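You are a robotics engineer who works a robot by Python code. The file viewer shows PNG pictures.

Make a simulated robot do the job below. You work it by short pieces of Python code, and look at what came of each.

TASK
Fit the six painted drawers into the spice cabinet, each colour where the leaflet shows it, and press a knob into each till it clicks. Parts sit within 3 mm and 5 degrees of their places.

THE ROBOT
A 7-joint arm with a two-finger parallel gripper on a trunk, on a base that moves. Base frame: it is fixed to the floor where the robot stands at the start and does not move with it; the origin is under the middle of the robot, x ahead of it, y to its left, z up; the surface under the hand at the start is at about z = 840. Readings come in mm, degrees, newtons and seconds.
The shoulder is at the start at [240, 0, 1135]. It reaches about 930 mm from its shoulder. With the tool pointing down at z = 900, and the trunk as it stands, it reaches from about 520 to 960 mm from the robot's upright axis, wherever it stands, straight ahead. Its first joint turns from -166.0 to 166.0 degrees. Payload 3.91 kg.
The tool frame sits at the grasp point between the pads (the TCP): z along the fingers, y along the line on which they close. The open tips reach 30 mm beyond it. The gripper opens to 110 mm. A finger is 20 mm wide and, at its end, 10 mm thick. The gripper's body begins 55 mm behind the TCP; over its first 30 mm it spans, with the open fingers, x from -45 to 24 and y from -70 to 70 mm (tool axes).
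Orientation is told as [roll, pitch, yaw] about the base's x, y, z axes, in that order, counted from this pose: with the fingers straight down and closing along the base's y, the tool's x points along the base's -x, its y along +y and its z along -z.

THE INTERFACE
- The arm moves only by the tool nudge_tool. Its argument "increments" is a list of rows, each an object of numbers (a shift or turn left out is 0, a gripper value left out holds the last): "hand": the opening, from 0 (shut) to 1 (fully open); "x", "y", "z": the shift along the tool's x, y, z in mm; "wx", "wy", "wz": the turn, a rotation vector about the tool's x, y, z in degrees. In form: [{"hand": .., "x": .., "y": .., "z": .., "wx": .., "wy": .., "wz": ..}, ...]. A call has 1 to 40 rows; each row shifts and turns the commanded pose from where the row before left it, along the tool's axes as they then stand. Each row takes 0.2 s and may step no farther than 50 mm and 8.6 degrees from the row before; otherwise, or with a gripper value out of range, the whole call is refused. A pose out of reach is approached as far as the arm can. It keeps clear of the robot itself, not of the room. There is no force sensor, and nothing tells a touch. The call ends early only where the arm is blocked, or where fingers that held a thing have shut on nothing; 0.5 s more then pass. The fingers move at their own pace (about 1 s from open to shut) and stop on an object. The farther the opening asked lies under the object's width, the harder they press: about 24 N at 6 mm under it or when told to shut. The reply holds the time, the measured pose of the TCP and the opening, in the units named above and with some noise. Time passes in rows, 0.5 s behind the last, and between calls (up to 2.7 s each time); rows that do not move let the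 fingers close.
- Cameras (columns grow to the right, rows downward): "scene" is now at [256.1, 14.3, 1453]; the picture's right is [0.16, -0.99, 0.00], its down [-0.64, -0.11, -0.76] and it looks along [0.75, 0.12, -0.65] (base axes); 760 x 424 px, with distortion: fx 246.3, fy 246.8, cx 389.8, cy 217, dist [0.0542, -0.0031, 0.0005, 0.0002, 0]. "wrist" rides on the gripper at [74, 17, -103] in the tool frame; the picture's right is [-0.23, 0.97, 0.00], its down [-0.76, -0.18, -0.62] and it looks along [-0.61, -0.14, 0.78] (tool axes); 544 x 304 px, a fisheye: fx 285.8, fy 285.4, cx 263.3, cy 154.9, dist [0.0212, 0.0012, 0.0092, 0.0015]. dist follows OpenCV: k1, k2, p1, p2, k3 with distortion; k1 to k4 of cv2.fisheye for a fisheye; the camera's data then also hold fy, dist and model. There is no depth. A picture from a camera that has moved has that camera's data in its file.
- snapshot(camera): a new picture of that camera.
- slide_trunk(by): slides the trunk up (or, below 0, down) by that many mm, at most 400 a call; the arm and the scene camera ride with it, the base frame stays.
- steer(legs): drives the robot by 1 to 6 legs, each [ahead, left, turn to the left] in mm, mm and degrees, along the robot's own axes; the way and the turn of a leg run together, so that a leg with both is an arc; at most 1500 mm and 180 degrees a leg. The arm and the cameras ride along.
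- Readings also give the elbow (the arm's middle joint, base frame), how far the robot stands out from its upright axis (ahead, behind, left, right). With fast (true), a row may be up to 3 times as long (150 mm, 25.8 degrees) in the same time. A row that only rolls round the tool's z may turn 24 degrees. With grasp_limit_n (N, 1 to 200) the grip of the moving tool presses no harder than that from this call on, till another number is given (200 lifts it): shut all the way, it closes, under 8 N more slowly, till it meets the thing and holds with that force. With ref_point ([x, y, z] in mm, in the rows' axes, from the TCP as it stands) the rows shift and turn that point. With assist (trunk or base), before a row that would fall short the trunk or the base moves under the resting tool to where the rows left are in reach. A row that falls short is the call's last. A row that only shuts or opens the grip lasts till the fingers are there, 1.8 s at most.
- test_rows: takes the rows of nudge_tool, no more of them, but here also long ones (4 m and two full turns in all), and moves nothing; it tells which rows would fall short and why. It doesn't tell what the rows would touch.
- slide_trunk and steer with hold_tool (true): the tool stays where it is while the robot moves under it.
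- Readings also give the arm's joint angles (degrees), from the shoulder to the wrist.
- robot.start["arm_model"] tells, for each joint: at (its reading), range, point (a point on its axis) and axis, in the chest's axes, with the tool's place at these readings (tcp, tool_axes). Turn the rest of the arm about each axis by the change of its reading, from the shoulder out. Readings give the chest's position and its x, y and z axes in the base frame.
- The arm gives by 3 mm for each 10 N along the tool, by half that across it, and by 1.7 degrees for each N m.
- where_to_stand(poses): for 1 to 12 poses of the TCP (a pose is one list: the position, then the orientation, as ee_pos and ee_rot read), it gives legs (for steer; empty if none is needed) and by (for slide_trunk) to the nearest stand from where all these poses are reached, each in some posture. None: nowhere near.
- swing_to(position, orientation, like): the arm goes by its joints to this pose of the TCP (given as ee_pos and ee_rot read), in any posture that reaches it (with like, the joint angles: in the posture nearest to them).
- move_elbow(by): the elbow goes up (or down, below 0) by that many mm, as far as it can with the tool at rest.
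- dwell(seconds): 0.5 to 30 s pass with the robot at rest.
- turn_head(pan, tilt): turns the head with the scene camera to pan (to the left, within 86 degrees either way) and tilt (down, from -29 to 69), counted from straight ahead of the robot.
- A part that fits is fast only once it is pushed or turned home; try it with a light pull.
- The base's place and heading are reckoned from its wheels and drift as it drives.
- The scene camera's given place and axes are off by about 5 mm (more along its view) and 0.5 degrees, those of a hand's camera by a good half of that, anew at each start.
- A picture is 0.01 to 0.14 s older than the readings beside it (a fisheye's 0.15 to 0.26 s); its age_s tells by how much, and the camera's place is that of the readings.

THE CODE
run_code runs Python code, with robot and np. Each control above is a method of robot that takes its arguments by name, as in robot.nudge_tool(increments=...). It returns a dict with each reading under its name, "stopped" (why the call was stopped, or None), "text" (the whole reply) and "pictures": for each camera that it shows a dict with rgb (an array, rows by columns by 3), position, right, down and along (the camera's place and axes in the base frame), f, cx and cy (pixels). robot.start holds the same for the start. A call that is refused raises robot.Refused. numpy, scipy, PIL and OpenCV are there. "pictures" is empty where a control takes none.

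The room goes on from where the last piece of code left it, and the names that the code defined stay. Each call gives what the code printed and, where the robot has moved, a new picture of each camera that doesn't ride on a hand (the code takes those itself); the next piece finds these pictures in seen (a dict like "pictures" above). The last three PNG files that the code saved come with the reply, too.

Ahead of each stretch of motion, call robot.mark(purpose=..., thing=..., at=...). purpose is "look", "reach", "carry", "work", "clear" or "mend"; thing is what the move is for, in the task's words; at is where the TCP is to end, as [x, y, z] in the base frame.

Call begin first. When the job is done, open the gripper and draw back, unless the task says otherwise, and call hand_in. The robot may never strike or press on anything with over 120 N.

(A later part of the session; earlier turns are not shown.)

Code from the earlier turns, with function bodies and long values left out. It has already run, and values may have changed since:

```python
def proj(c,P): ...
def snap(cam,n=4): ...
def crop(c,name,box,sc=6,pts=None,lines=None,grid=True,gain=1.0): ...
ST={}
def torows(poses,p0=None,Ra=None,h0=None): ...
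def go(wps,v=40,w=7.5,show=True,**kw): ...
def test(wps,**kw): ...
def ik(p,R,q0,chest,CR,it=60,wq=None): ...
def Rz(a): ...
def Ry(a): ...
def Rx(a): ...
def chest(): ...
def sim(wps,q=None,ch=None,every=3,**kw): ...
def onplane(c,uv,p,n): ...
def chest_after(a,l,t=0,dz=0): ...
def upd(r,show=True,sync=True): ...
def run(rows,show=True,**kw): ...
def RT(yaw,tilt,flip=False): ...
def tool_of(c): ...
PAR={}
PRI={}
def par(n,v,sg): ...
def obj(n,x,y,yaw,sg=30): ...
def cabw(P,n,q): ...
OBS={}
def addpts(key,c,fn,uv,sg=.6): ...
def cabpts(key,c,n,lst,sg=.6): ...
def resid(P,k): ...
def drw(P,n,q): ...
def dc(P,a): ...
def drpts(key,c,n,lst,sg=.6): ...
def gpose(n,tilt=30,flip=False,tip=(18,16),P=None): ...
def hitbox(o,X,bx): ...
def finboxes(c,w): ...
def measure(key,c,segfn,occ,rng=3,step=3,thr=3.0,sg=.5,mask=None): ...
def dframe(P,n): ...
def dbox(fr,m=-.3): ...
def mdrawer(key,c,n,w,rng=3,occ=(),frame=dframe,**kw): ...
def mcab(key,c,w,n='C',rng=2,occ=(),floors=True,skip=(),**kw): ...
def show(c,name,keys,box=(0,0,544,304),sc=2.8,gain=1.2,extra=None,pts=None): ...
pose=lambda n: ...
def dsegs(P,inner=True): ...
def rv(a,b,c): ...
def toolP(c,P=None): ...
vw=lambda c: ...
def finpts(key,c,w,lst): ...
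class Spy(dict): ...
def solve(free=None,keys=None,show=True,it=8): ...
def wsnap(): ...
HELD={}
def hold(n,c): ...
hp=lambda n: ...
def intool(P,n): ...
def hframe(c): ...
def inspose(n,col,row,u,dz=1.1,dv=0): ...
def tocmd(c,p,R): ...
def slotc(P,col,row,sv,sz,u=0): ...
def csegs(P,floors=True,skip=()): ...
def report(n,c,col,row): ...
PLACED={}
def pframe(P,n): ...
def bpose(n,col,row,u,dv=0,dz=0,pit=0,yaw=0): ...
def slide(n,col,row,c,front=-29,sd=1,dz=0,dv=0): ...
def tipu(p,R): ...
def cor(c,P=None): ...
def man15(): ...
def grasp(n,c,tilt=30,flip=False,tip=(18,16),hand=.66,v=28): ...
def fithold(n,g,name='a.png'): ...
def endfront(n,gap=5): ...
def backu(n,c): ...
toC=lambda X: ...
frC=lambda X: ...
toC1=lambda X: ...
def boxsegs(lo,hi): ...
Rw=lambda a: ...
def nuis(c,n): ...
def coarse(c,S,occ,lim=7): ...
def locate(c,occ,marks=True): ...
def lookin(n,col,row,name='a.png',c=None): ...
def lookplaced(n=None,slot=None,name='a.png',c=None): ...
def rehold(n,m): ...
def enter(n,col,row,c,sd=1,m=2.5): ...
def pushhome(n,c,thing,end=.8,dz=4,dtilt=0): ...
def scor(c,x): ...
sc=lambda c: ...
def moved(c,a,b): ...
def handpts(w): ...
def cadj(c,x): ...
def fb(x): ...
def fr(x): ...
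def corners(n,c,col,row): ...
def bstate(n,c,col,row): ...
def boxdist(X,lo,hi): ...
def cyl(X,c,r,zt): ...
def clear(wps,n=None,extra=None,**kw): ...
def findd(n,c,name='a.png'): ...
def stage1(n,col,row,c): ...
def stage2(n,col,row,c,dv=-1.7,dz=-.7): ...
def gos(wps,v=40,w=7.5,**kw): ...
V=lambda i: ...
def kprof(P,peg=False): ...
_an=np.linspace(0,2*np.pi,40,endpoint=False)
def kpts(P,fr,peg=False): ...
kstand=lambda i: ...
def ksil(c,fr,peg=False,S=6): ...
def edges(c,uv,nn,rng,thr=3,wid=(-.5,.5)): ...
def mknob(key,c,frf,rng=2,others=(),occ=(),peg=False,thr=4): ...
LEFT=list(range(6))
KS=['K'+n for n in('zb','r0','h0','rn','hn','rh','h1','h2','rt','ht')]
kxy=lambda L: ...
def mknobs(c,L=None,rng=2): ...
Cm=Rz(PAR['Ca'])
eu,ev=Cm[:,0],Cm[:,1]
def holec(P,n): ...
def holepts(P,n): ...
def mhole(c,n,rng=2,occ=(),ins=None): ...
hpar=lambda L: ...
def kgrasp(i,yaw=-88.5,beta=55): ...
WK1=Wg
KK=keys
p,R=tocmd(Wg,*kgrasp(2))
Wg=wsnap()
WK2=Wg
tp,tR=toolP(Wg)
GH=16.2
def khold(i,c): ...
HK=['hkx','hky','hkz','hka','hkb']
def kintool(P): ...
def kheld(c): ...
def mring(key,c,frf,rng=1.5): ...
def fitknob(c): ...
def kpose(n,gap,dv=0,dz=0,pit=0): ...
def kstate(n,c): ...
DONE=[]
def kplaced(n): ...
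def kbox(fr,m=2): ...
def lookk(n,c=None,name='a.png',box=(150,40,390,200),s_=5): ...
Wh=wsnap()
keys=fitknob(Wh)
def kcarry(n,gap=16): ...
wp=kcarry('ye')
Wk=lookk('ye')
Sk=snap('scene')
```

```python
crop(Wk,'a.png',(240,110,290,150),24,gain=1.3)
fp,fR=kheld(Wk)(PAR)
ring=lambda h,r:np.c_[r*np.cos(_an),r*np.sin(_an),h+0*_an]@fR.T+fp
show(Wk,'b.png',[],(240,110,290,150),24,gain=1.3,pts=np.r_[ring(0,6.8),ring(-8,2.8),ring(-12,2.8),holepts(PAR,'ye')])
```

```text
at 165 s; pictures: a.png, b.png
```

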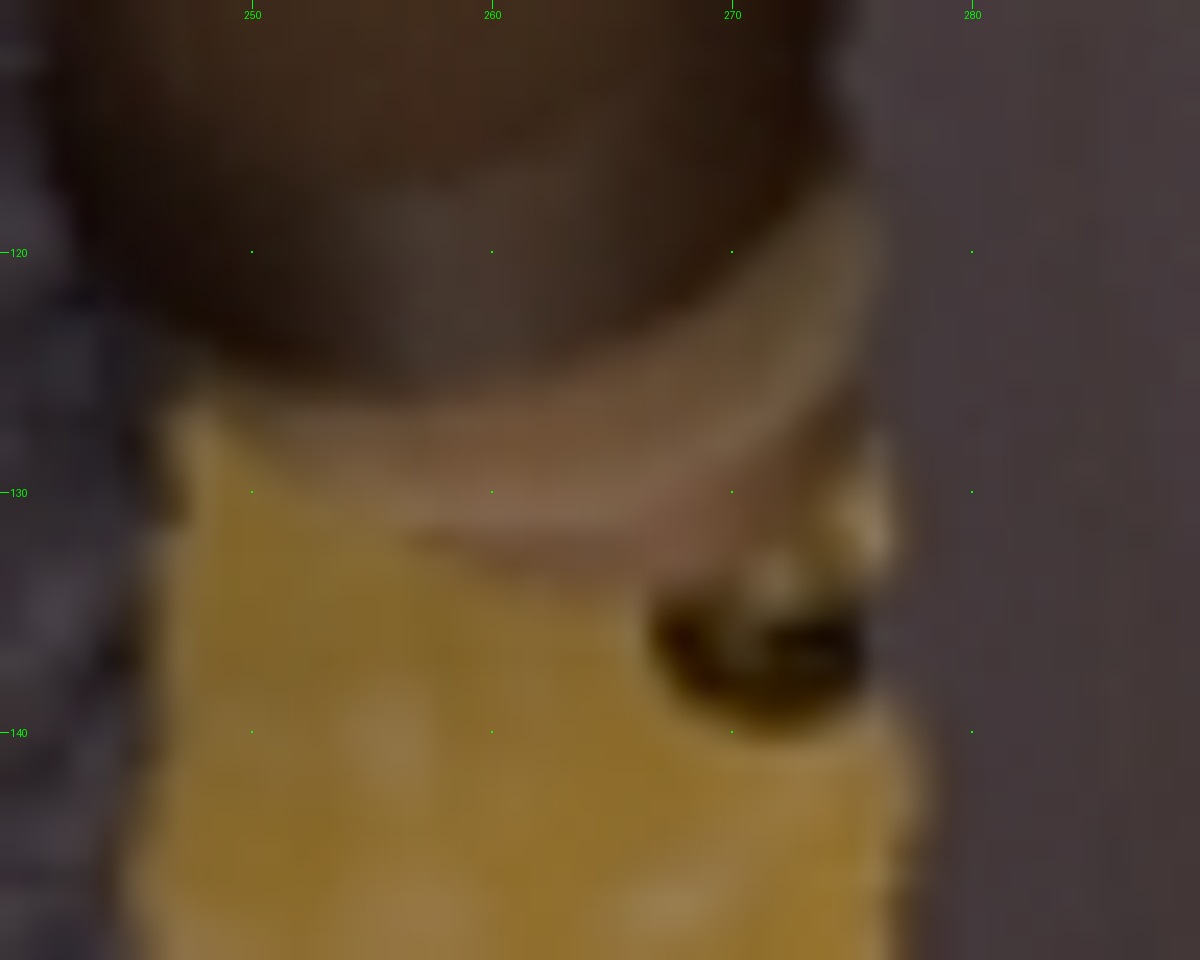

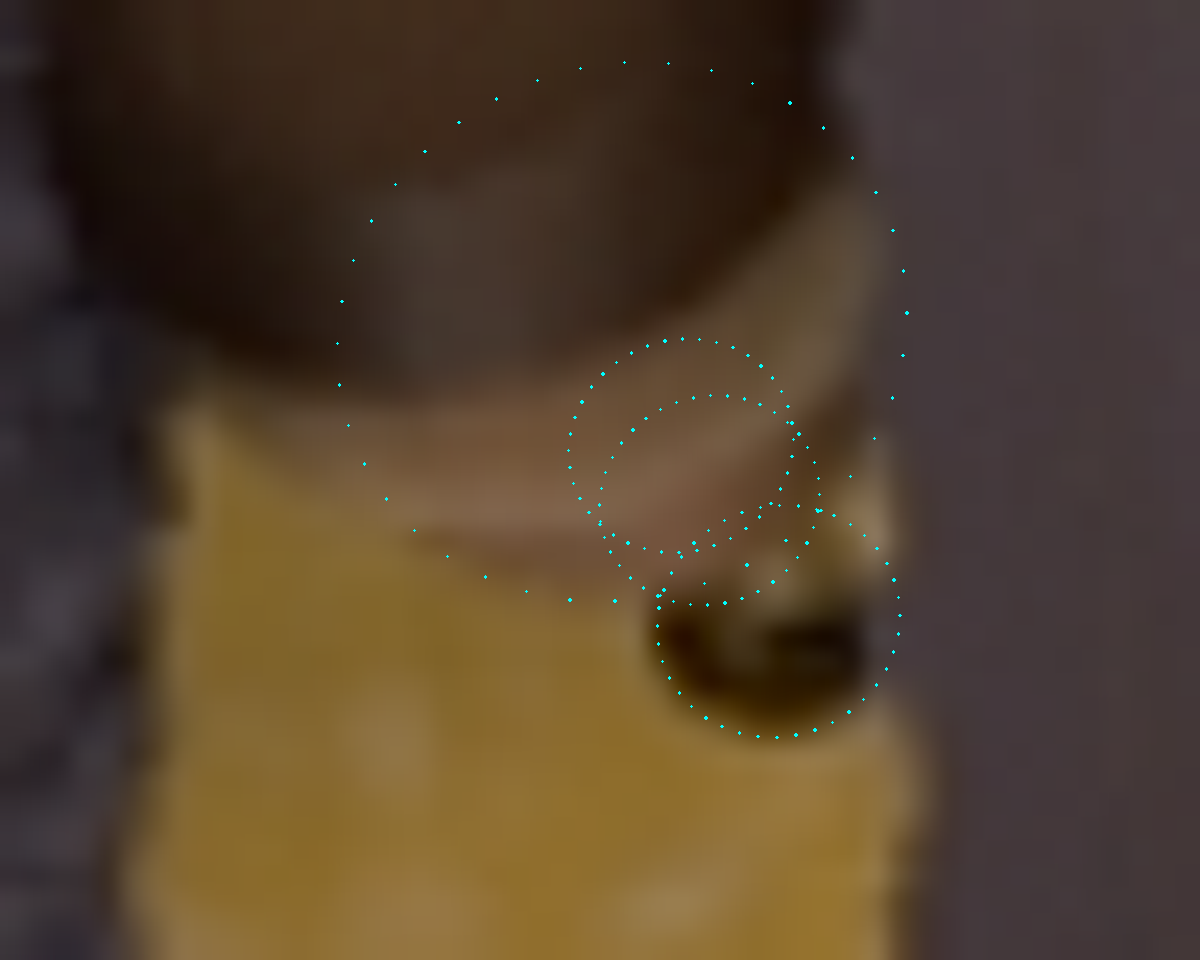

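```python
import inspect
gos([(*tocmd(Wk,*kpose('ye',12)),None,6)])
Wk=lookk('ye')
```

```text
None t 165.4 pos [786.9, 114.9, 936.8] rot [0.0, -35.5, -4.9] w 17.5 err [-1.2 -0.6 -0.7] [ 0.  0. -0.] 
   q [30.4, 102.9, -100.9, 137.4, 56.9, -85.3, 112.5] elb [698.9, -219.3, 1208.4] chest [290.6, -38.9, 1134.3] base [154.6, -26.8, -4.5]
held [1.1, 0.14, 21.73, 0.17, 0.16] [0.39, 0.48]
nuis [-0.39, -1.42, -0.81, 0.12, 0.24, 0.01] ['HchW61', 'HblW61', 'HteW61']
gap 12.97  tip v,z -1.52 1.55  flange v,z -1.47 1.53  yaw,pitch -0.4 0.1
at 165 s; pictures: scene, a.png
```

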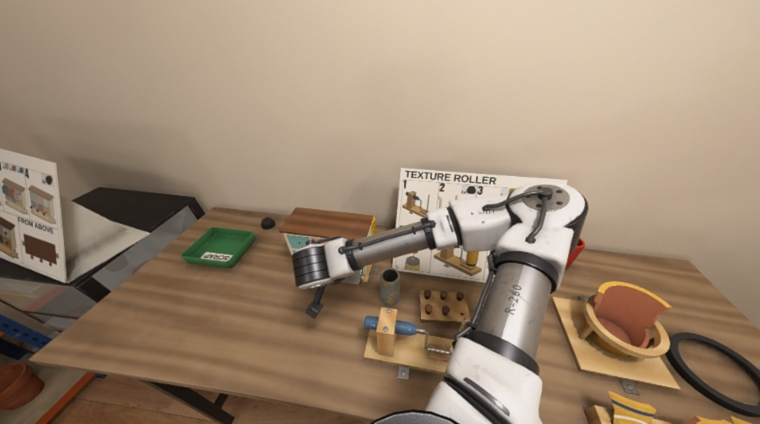

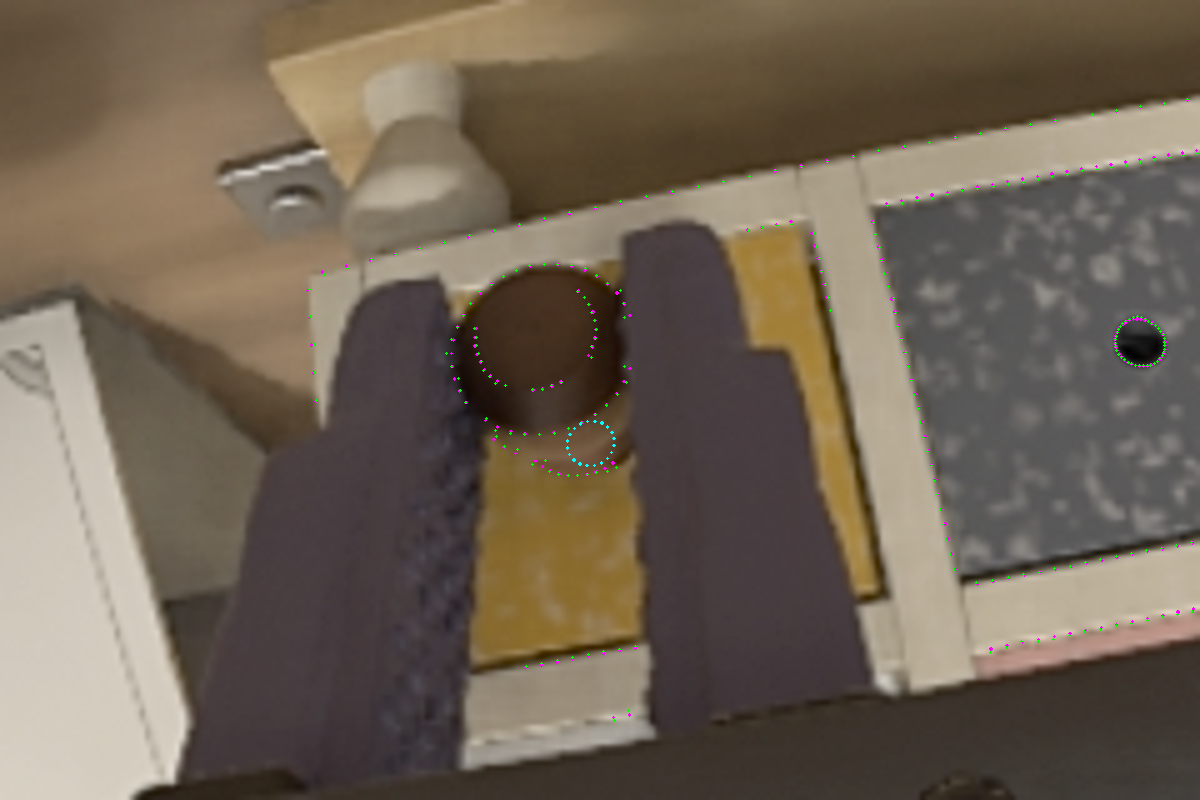

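```python
for i in range(3):
    Wk=lookk('ye'); print(np.round(toolP(Wk)[0],2), Wk['cmd'][0])
```

```text
held [1.14, 0.14, 21.66, 0.16, 0.24] [0.33, 0.48]
nuis [-0.4, -1.42, -0.81, 0.12, 0.24, 0.01] ['HchW62', 'HblW62', 'HteW62']
gap 13.05  tip v,z -1.52 1.55  flange v,z -1.47 1.54  yaw,pitch -0.4 0.0
[786.8 113.2 936.9] [788.1 115.5 937.5]
held [1.06, 0.14, 21.82, 0.18, 0.21] [0.37, 0.46]
nuis [-0.4, -1.42, -0.81, 0.13, 0.24, 0.01] ['HchW63', 'HblW63', 'HteW63']
gap 12.89  tip v,z -1.52 1.47  flange v,z -1.47 1.47  yaw,pitch -0.4 0.0
[786.8 113.2 936.9] [788.1 115.5 937.5]
held [1.06, 0.14, 21.83, 0.28, 0.02] [0.39, 0.47]
nuis [-0.39, -1.42, -0.81, 0.12, 0.24, 0.01] ['HchW64', 'HblW64', 'HteW64']
gap 12.88  tip v,z -1.48 1.54  flange v,z -1.44 1.51  yaw,pitch -0.3 0.2
[786.8 113.2 936.9] [788.1 115.5 937.5]
at 165 s; pictures: a.png
```

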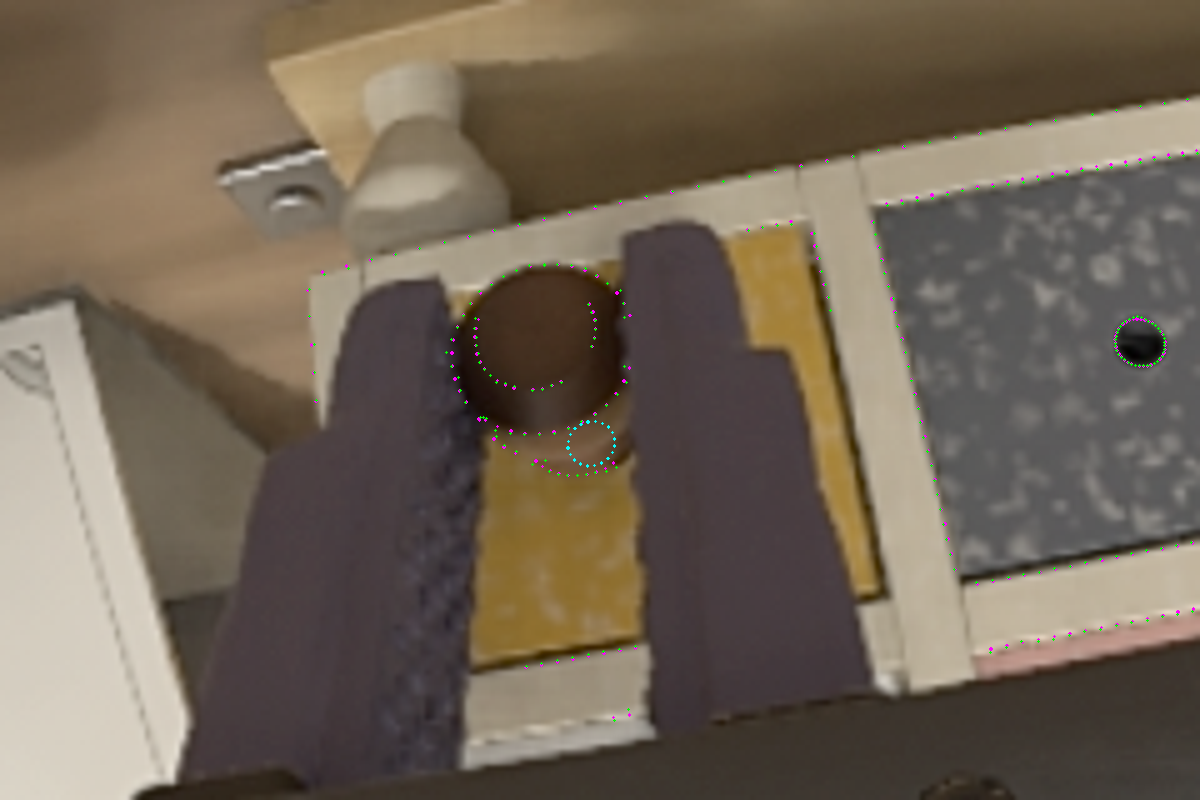

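```python
LOG=[]
def kstep(n,gap,g=1.,sp=4,dv=0,dz=0,**kw):
    global Wk
    s=Wk['st'];d=np.array([s[0]-gap,g*(dv-s[1]),g*(dz-s[2])]);t0=toolP(Wk)[0];m0=ST['mp'].copy()
    gos([(ST['p']+Cm@d,None,None,sp)]);Wk=lookk(n,**kw)
    print('cmd',d.round(2),'read',(Cm.T@(ST['mp']-m0)).round(2),'seen',(Cm.T@(toolP(Wk)[0]-t0)).round(2));LOG.append((n,d,Wk))
kstep('ye',11,.85)
```

```text
None t 166.1 pos [788.4, 115.0, 934.7] rot [-0.2, -35.5, -4.9] w 17.5 err [-1.7 -1.6 -1.4] [-0.1  0.  -0.1] 
   q [30.4, 102.7, -101.2, 137.2, 56.4, -85.2, 112.5] elb [701.4, -217.0, 1206.1] chest [290.7, -38.9, 1134.3] base [154.6, -26.8, -4.5]
held [1.08, 0.14, 21.78, 0.31, 0.16] [0.44, 0.48]
nuis [0.23, 0.04, 0.39, 0.18, 0.21, -0.01] ['HchW65', 'HblW65', 'HteW65']
gap 11.26  tip v,z -0.24 0.77  flange v,z -0.20 0.75  yaw,pitch -0.3 0.1
cmd [ 1.9  1.3 -1.3] read [ 1.5  0.2 -2.1] seen [ 1.7  1.3 -0.8]
at 166 s; pictures: scene, a.png
```

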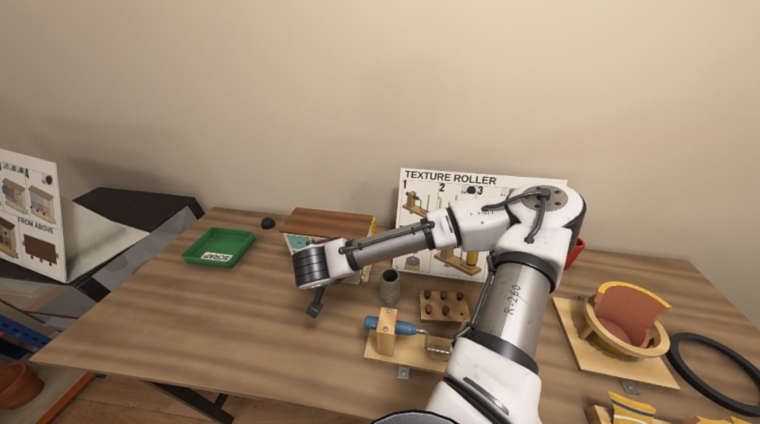

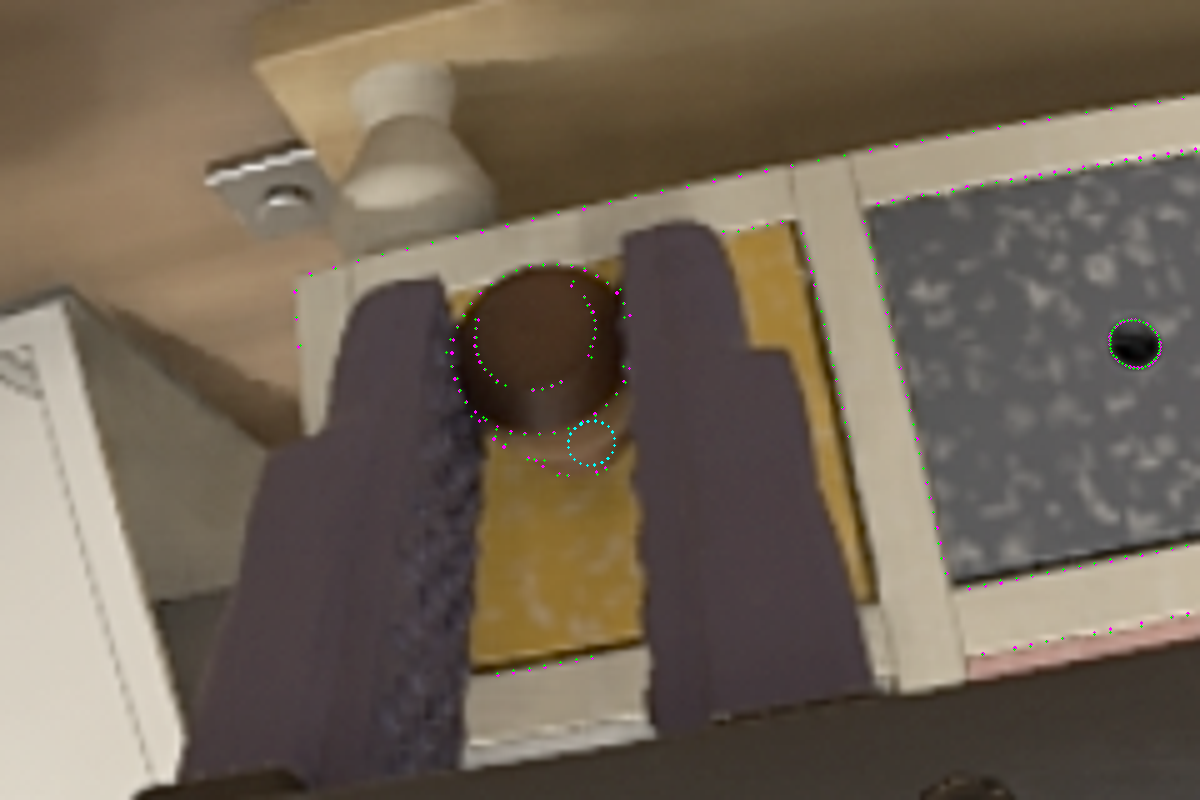

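```python
kstep('ye',8.5,1)
```

```text
None t 166.8 pos [788.0, 114.9, 935.2] rot [-0.2, -35.5, -4.9] w 17.5 err [-4.9 -1.7 -0.2] [-0.1  0.  -0.1] 
   q [30.3, 102.6, -101.3, 136.8, 56.4, -85.1, 112.2] elb [701.4, -217.0, 1206.1] chest [290.3, -39.0, 1134.4] base [154.5, -26.8, -4.5]
held [0.3, -0.07, 23.6, 0.5, 0.69] [0.44, 0.46]
nuis [1.17, 0.13, -0.18, 0.15, 0.23, 0.01] ['HchW66', 'HblW66', 'HteW66']
gap 7.82  tip v,z -0.01 -1.45  flange v,z 0.01 -1.38  yaw,pitch -0.1 -0.5
cmd [ 2.8  0.2 -0.8] read [-0.4 -0.1  0.5] seen [ 1.8  0.4 -0.9]
at 167 s; pictures: scene, a.png
```

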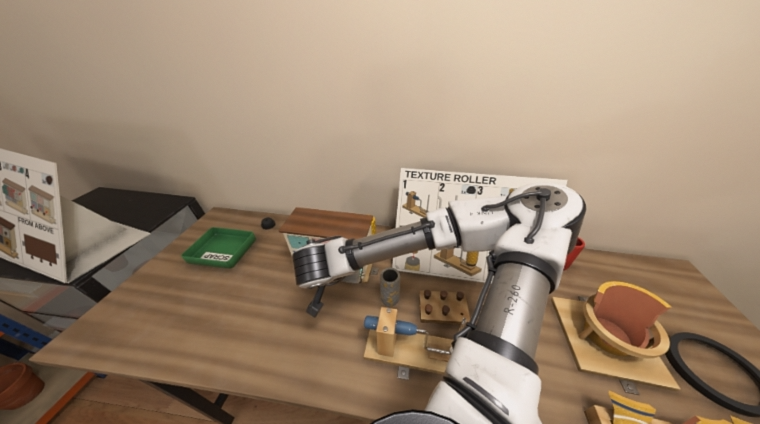

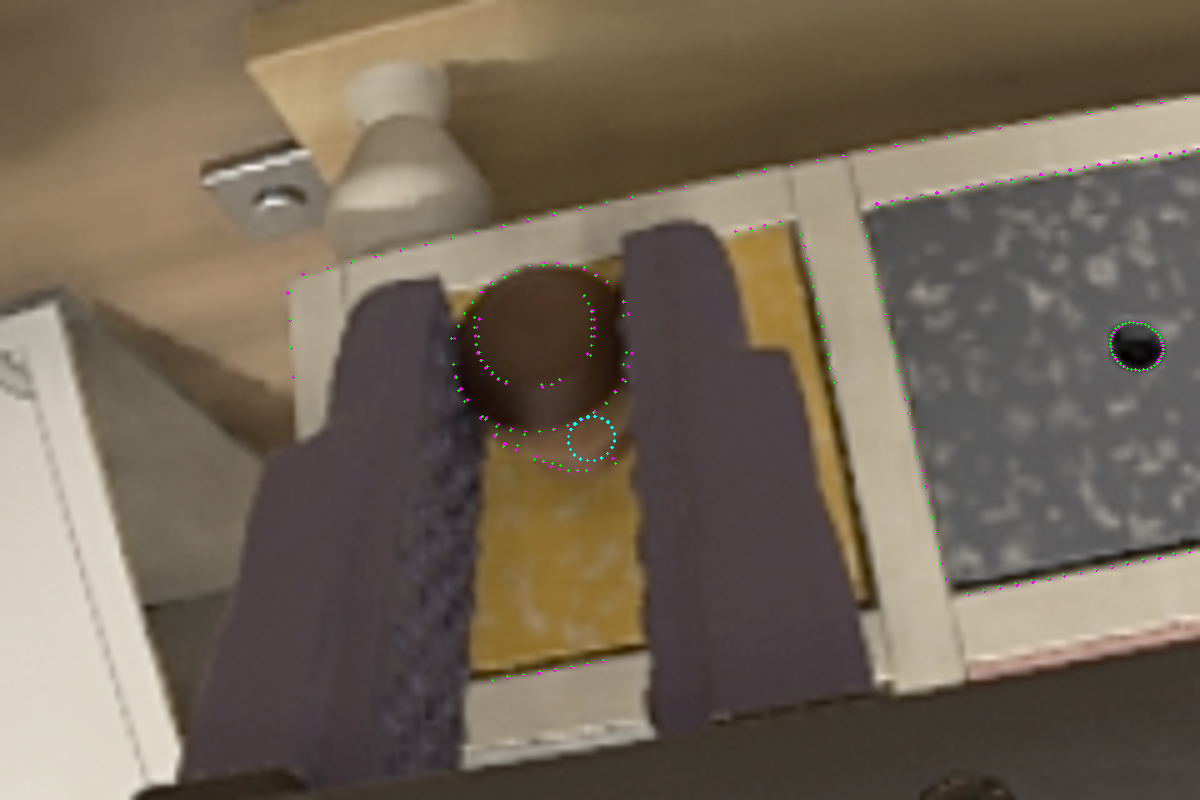

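```python
import cv2
from PIL import Image
A=LOG[-2][2]['rgb'].astype(float);B=LOG[-1][2]['rgb'].astype(float)
def tile(ims,box=(225,80,295,145),s=8,g=2.2,name='b.png'):
    o=[cv2.resize(np.clip(255*(np.clip(i[box[1]:box[3],box[0]:box[2]].astype(float)*g/255,0,1))**.8,0,255).astype(np.uint8),None,fx=s,fy=s,interpolation=cv2.INTER_CUBIC) for i in ims]
    Image.fromarray(np.hstack(o)).save(name)
tile([A,B,50+(B-A)*1.5])
print(HK,{k:(round(PAR[k],2),PRI.get(k)) for k in PAR if k.startswith('K') or k.startswith('hk')})
```

```text
['hkx', 'hky', 'hkz', 'hka', 'hkb'] {'Kzb': (np.float64(857.79), (857.4592653032139, 2)), 'Kr0': (np.float64(6.78), (6.5, 1)), 'Kh0': (np.float64(0.95), (1.5, 0.7)), 'Krn': (np.float64(4.61), (4.5, 0.4)), 'Khn': (np.float64(6.18), (7, 1)), 'Krh': (np.float64(9.29), (9.0, 1)), 'Kh1': (np.float64(12.0), (16.0, 2)), 'Kh2': (np.float64(19.78), (20.5, 2)), 'Krt': (np.float64(6.02), (6.0, 1)), 'Kht': (np.float64(23.15), (23.5, 2)), 'Krp': (2.8, (2.8, 0.5)), 'Klp': (8.0, (8.0, 2)), 'hkx': (np.float64(0.3), (-0.4924504423183654, 1)), 'hky': (np.float64(-0.07), (0.0, 0.3)), 'hkz': (np.float64(23.6), (22.327625140951753, 1)), 'hka': (np.float64(0.5), (0.0, 0.5)), 'hkb': (np.float64(0.69), (0.0, 2))}
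at 167 s; pictures: b.png
```

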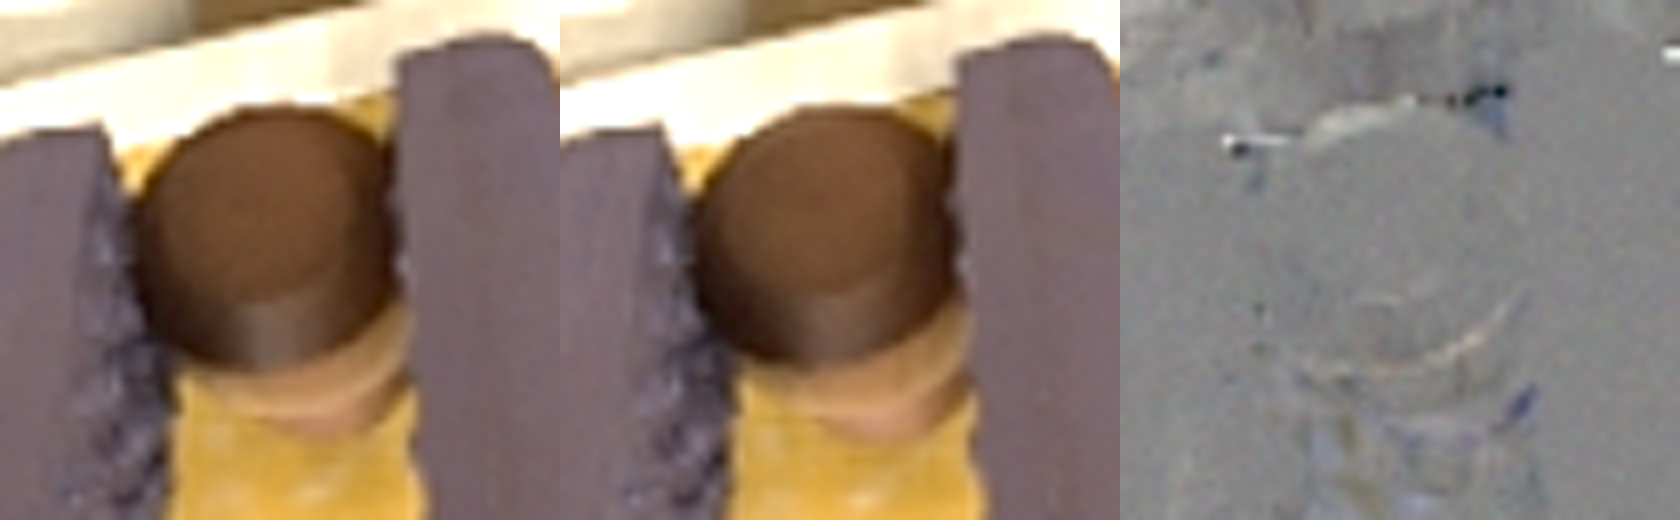

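```python
LOS=np.array([-73,-17,125.]);LOS/=np.linalg.norm(LOS)
def fixdepth(z=22.3):
    # slide the estimate along the line of sight to a fixed depth
    t=np.array([PAR['hkx'],PAR['hky'],PAR['hkz']]);t=t+LOS*(z-t[2])/LOS[2];PAR['hkx'],PAR['hky'],PAR['hkz']=t
par('hkz',22.3,.05);par('hkx',.8,2)
def kmove(n,d,sp=4,**kw):
    global Wk
    d=np.array(d,float);t0=toolP(Wk)[0];m0=ST['mp'].copy();A=Wk['rgb'].astype(float)
    gos([(ST['p']+Cm@d,None,None,sp)]);Wk=lookk(n,**kw)
    print('cmd',d.round(2),'read',(Cm.T@(ST['mp']-m0)).round(2),'seen',(Cm.T@(toolP(Wk)[0]-t0)).round(2),'lag',(Cm.T@(ST['p']-toolP(Wk)[0])).round(2));LOG.append((n,d,Wk))
    B=Wk['rgb'].astype(float);tile([A,B,50+(B-A)*1.5])
print(PRI['hkz'])
for l in LOG: print((Cm.T@(l[2]['cmd'][0]-toolP(l[2])[0])).round(2))
robot.mark(purpose='work',thing='knob of the yellow drawer',at=(ST['p']+eu*9).round().tolist())
kmove('ye',[2.5,0,.2])
```

```text
(22.3, 0.05)
[1.3 2.4 0. ]
[2.3 2.3 0.2]
None t 167.5 pos [790.3, 114.2, 936.7] rot [-0.2, -35.4, -4.9] w 17.5 err [-5.  -2.3  1.1] [-0.1  0.1 -0.1] 
   q [30.4, 102.6, -101.1, 136.5, 56.8, -85.0, 111.8] elb [701.4, -217.0, 1206.1] chest [290.2, -39.0, 1134.3] base [154.5, -26.8, -4.5]
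held [0.94, 0.08, 22.31, 0.61, 0.41] [0.48, 0.51]
nuis [1.41, 1.13, -0.95, 0.08, 0.19, -0.04] ['HchW67', 'HblW67', 'HteW67']
gap 7.49  tip v,z 0.32 -0.57  flange v,z 0.33 -0.52  yaw,pitch -0.1 -0.4
cmd [2.5 0.  0.2] read [ 2.4 -0.5  1.5] seen [1.7 0.2 0.2] lag [3.1 2.1 0.2]
at 168 s; pictures: scene, a.png, b.png
```

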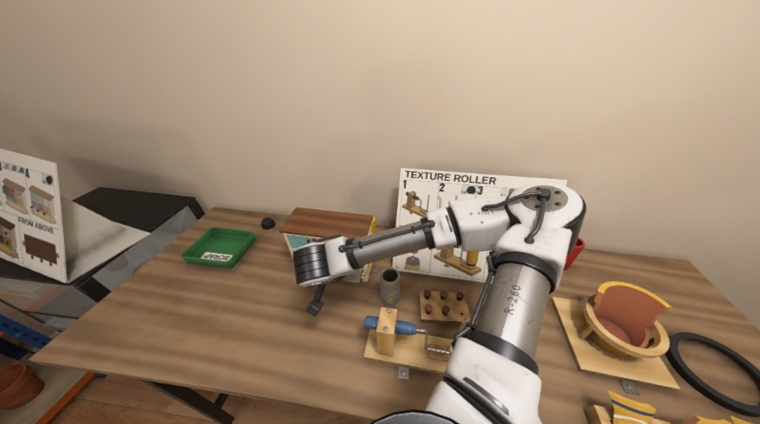

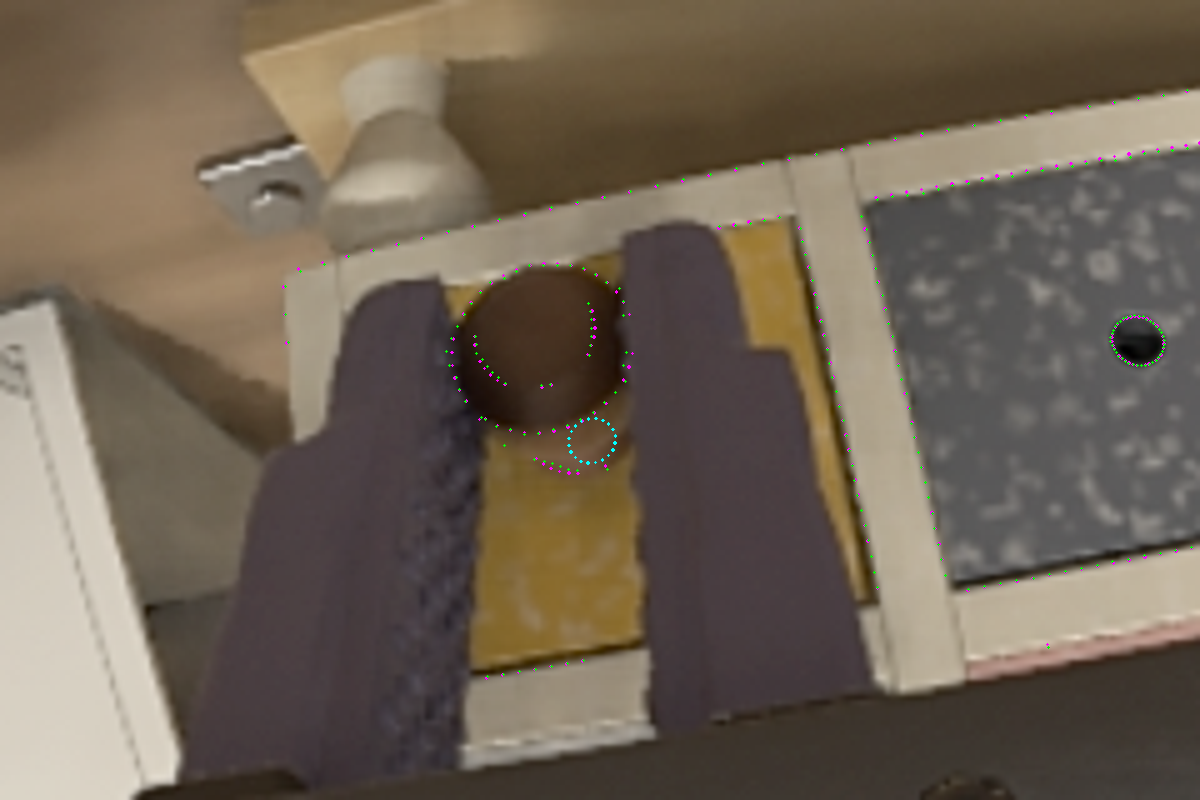

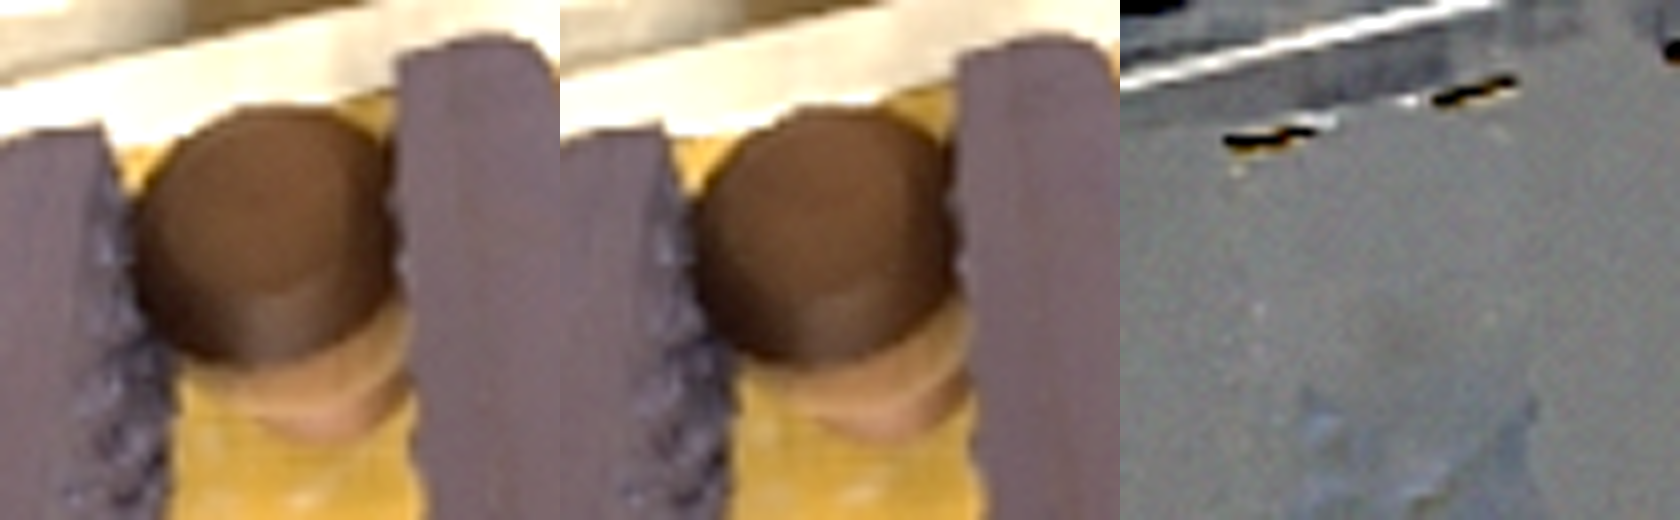

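```python
kmove('ye',[4,-.2,.3])
```

```text
None t 168.4 pos [793.2, 114.1, 935.1] rot [-0.2, -35.0, -4.7] w 17.5 err [-6.1 -1.9 -0.8] [-0.1  0.5  0.1] 
   q [30.6, 102.5, -101.0, 136.1, 57.1, -84.6, 111.0] elb [698.9, -221.5, 1205.3] chest [290.7, -39.6, 1134.1] base [154.5, -26.8, -4.5]
held [0.94, 0.15, 22.3, 0.79, -0.87] [0.45, 0.54]
nuis [0.74, -0.09, -0.02, 0.08, 0.14, -0.03] ['HchW68', 'HblW68', 'HteW68']
gap 5.37  tip v,z 0.49 -0.13  flange v,z 0.45 -0.22  yaw,pitch 0.3 0.7
cmd [ 4.  -0.2  0.3] read [ 2.9  0.1 -1.6] seen [ 2.2 -0.1  0.1] lag [4.9 2.  0.4]
at 168 s; pictures: scene, a.png, b.png
```

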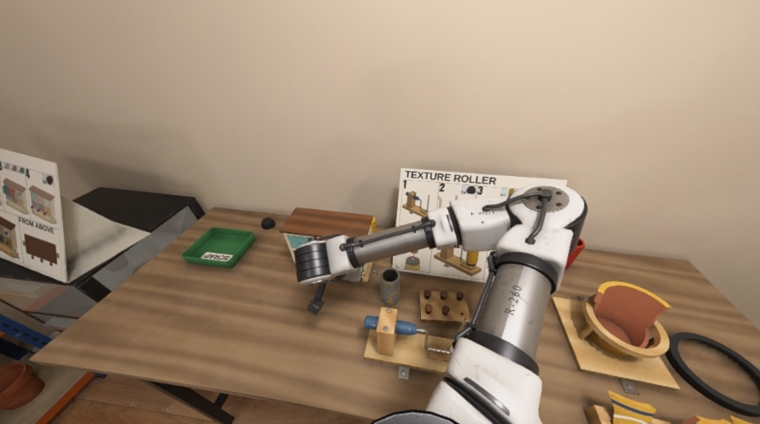

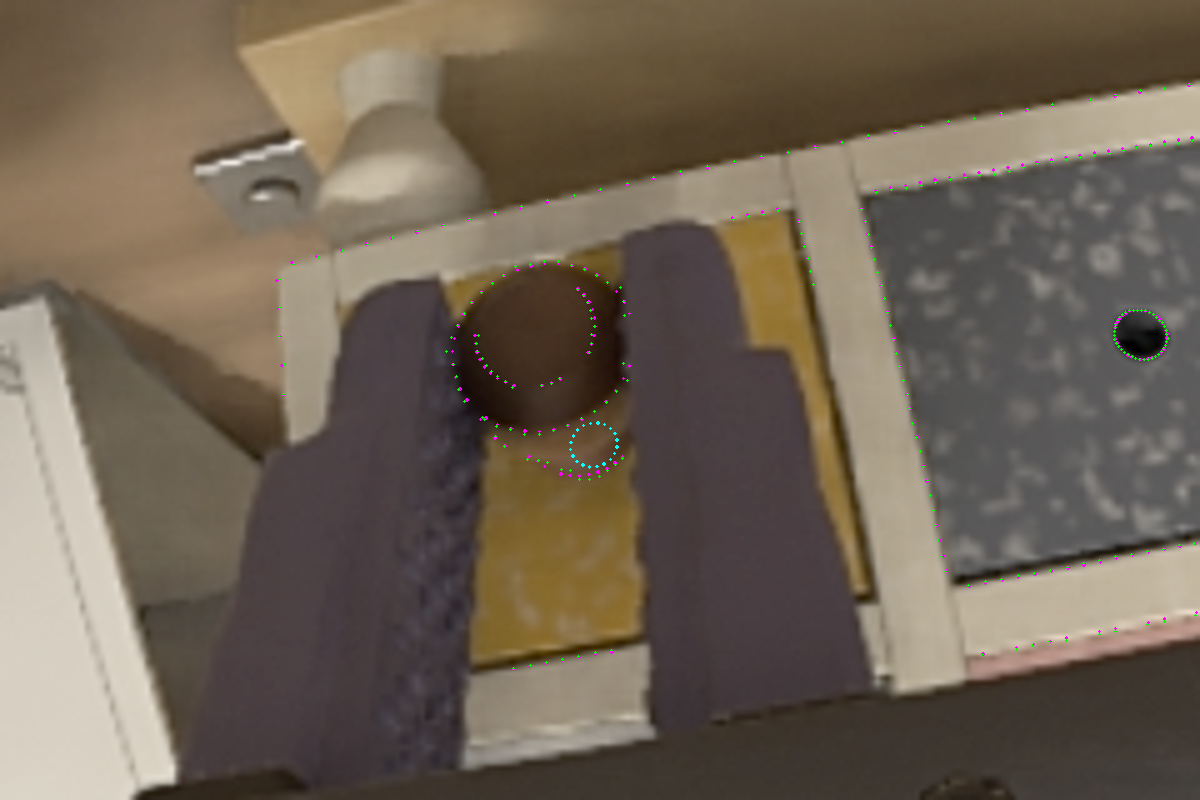

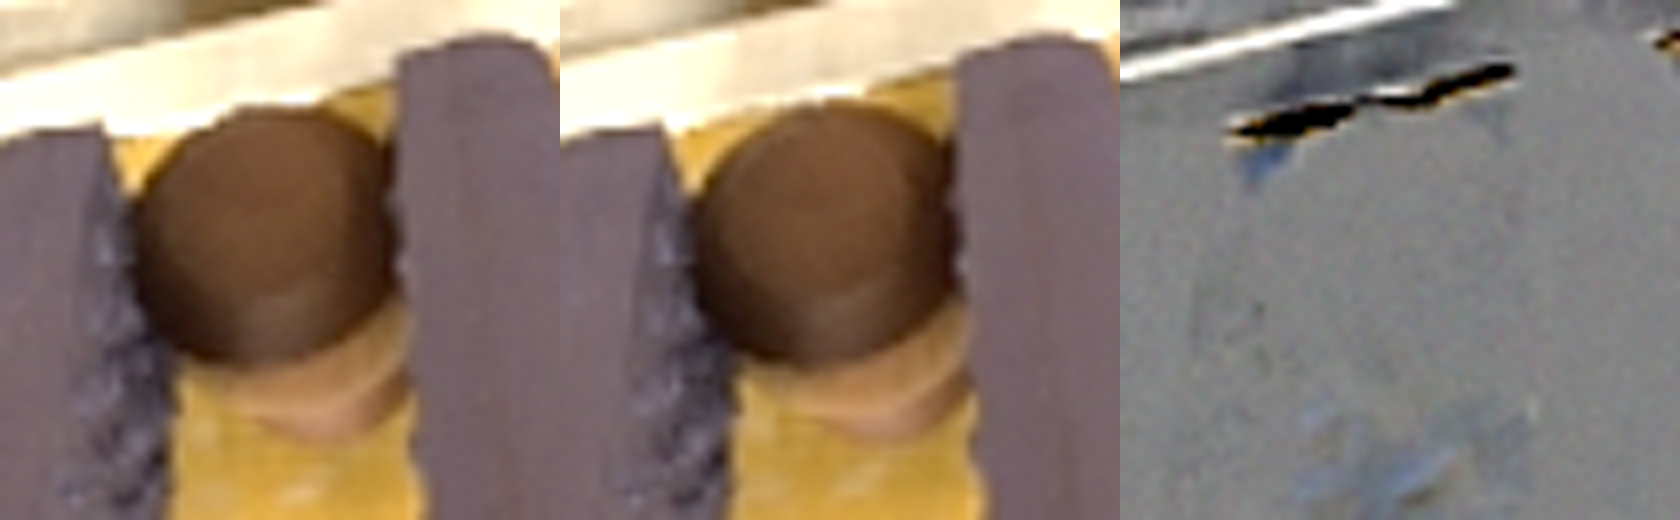

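```python
kmove('ye',[4.5,-.2,0])
```

```text
None t 169.3 pos [796.7, 113.8, 935.9] rot [0.0, -34.8, -4.7] w 17.5 err [-7.1 -1.6  0. ] [0.1 0.7 0.2] 
   q [30.8, 102.4, -100.9, 135.5, 57.2, -84.2, 110.4] elb [698.9, -221.5, 1205.3] chest [290.7, -39.6, 1134.1] base [154.5, -26.8, -4.5]
held [0.84, 0.01, 22.29, 0.06, -2.12] [0.47, 0.42]
nuis [1.38, 0.09, -0.44, -0.02, 0.19, -0.02] ['HchW69', 'HblW69', 'HteW69']
gap 1.03  tip v,z 0.12 0.49  flange v,z 0.17 0.25  yaw,pitch -0.3 1.7
cmd [ 4.5 -0.2  0. ] read [ 3.5 -0.   0.8] seen [4.3 0.  0.2] lag [5.1 1.8 0.3]
at 169 s; pictures: scene, a.png, b.png
```

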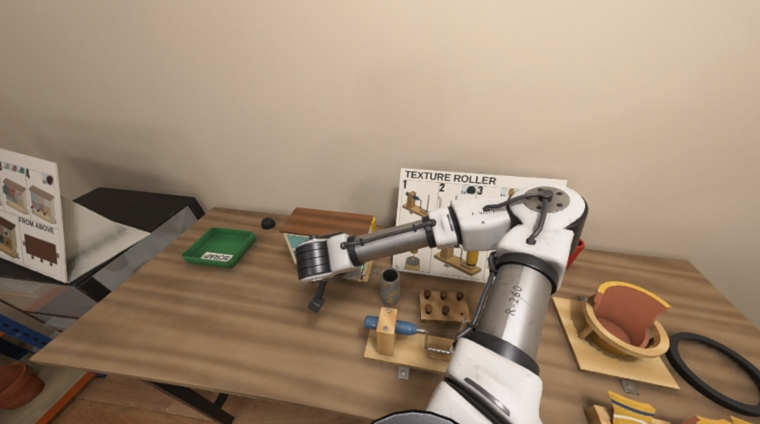

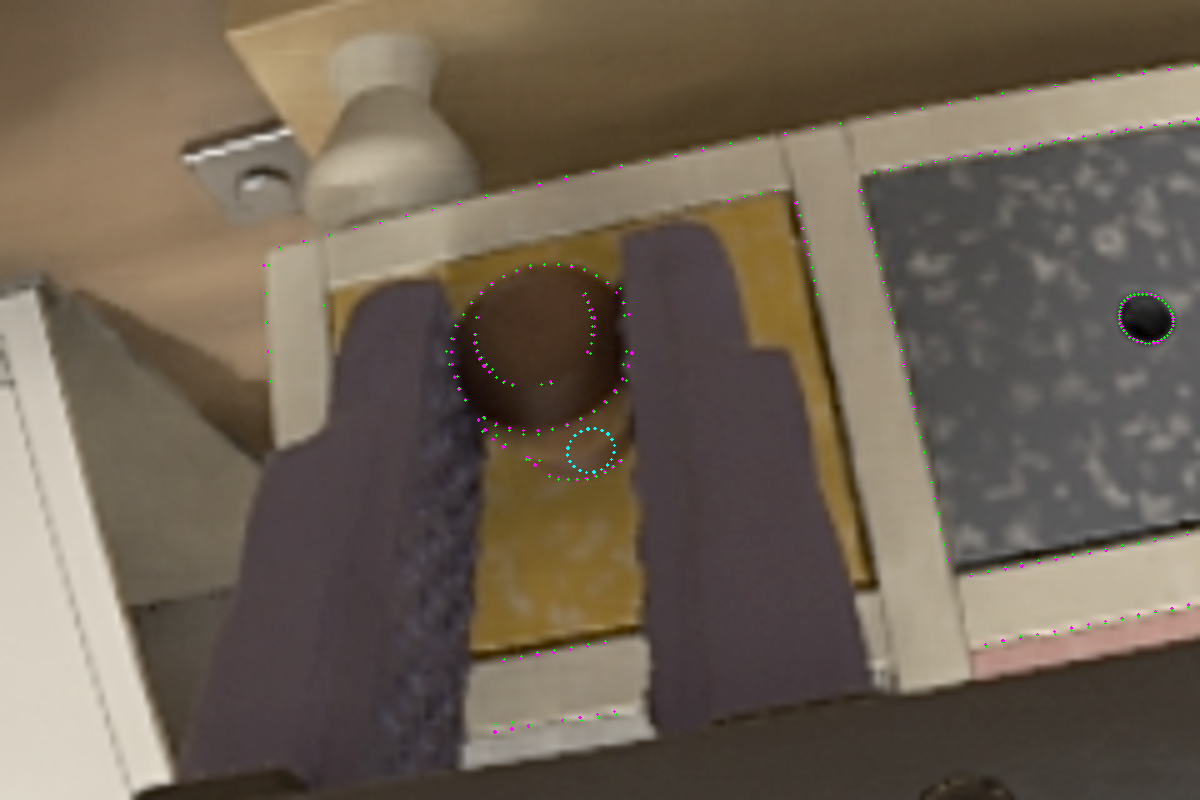

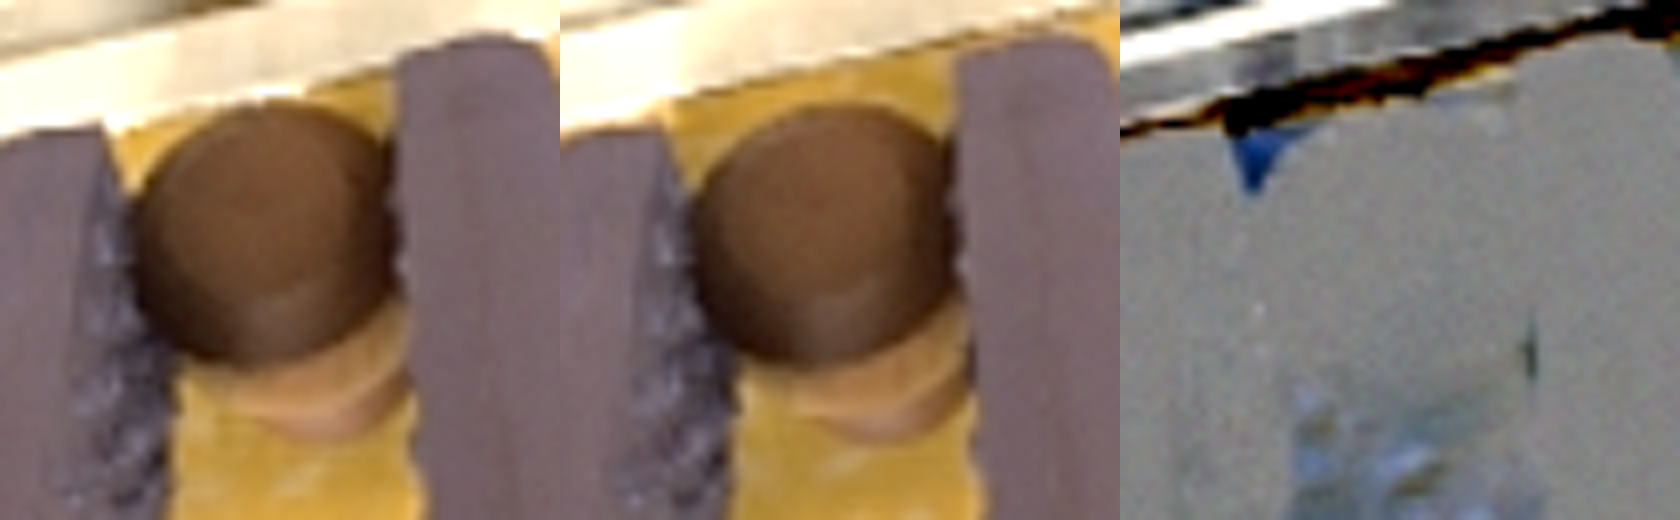

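```python
kmove('ye',[4.5,0,0])
```

```text
None t 170.4 pos [800.2, 113.4, 935.9] rot [-0.1, -34.6, -4.6] w 17.5 err [-8.1 -1.7  0. ] [0.  0.9 0.2] 
   q [30.9, 102.3, -100.8, 134.9, 57.4, -83.8, 109.6] elb [699.2, -225.2, 1203.8] chest [290.4, -39.6, 1134.2] base [154.5, -26.8, -4.5]
held [2.18, -0.16, 22.28, -0.36, -2.1] [0.44, 0.28]
nuis [1.08, 0.24, -0.23, 0.1, 0.19, -0.04] ['HchW70', 'HblW70', 'HteW70']
gap -0.88  tip v,z 0.12 -0.35  flange v,z 0.22 -0.56  yaw,pitch -0.7 1.5
cmd [4.5 0.  0. ] read [ 3.5 -0.1  0. ] seen [3.1 0.3 0. ] lag [6.5 1.5 0.2]
at 170 s; pictures: scene, a.png, b.png
```

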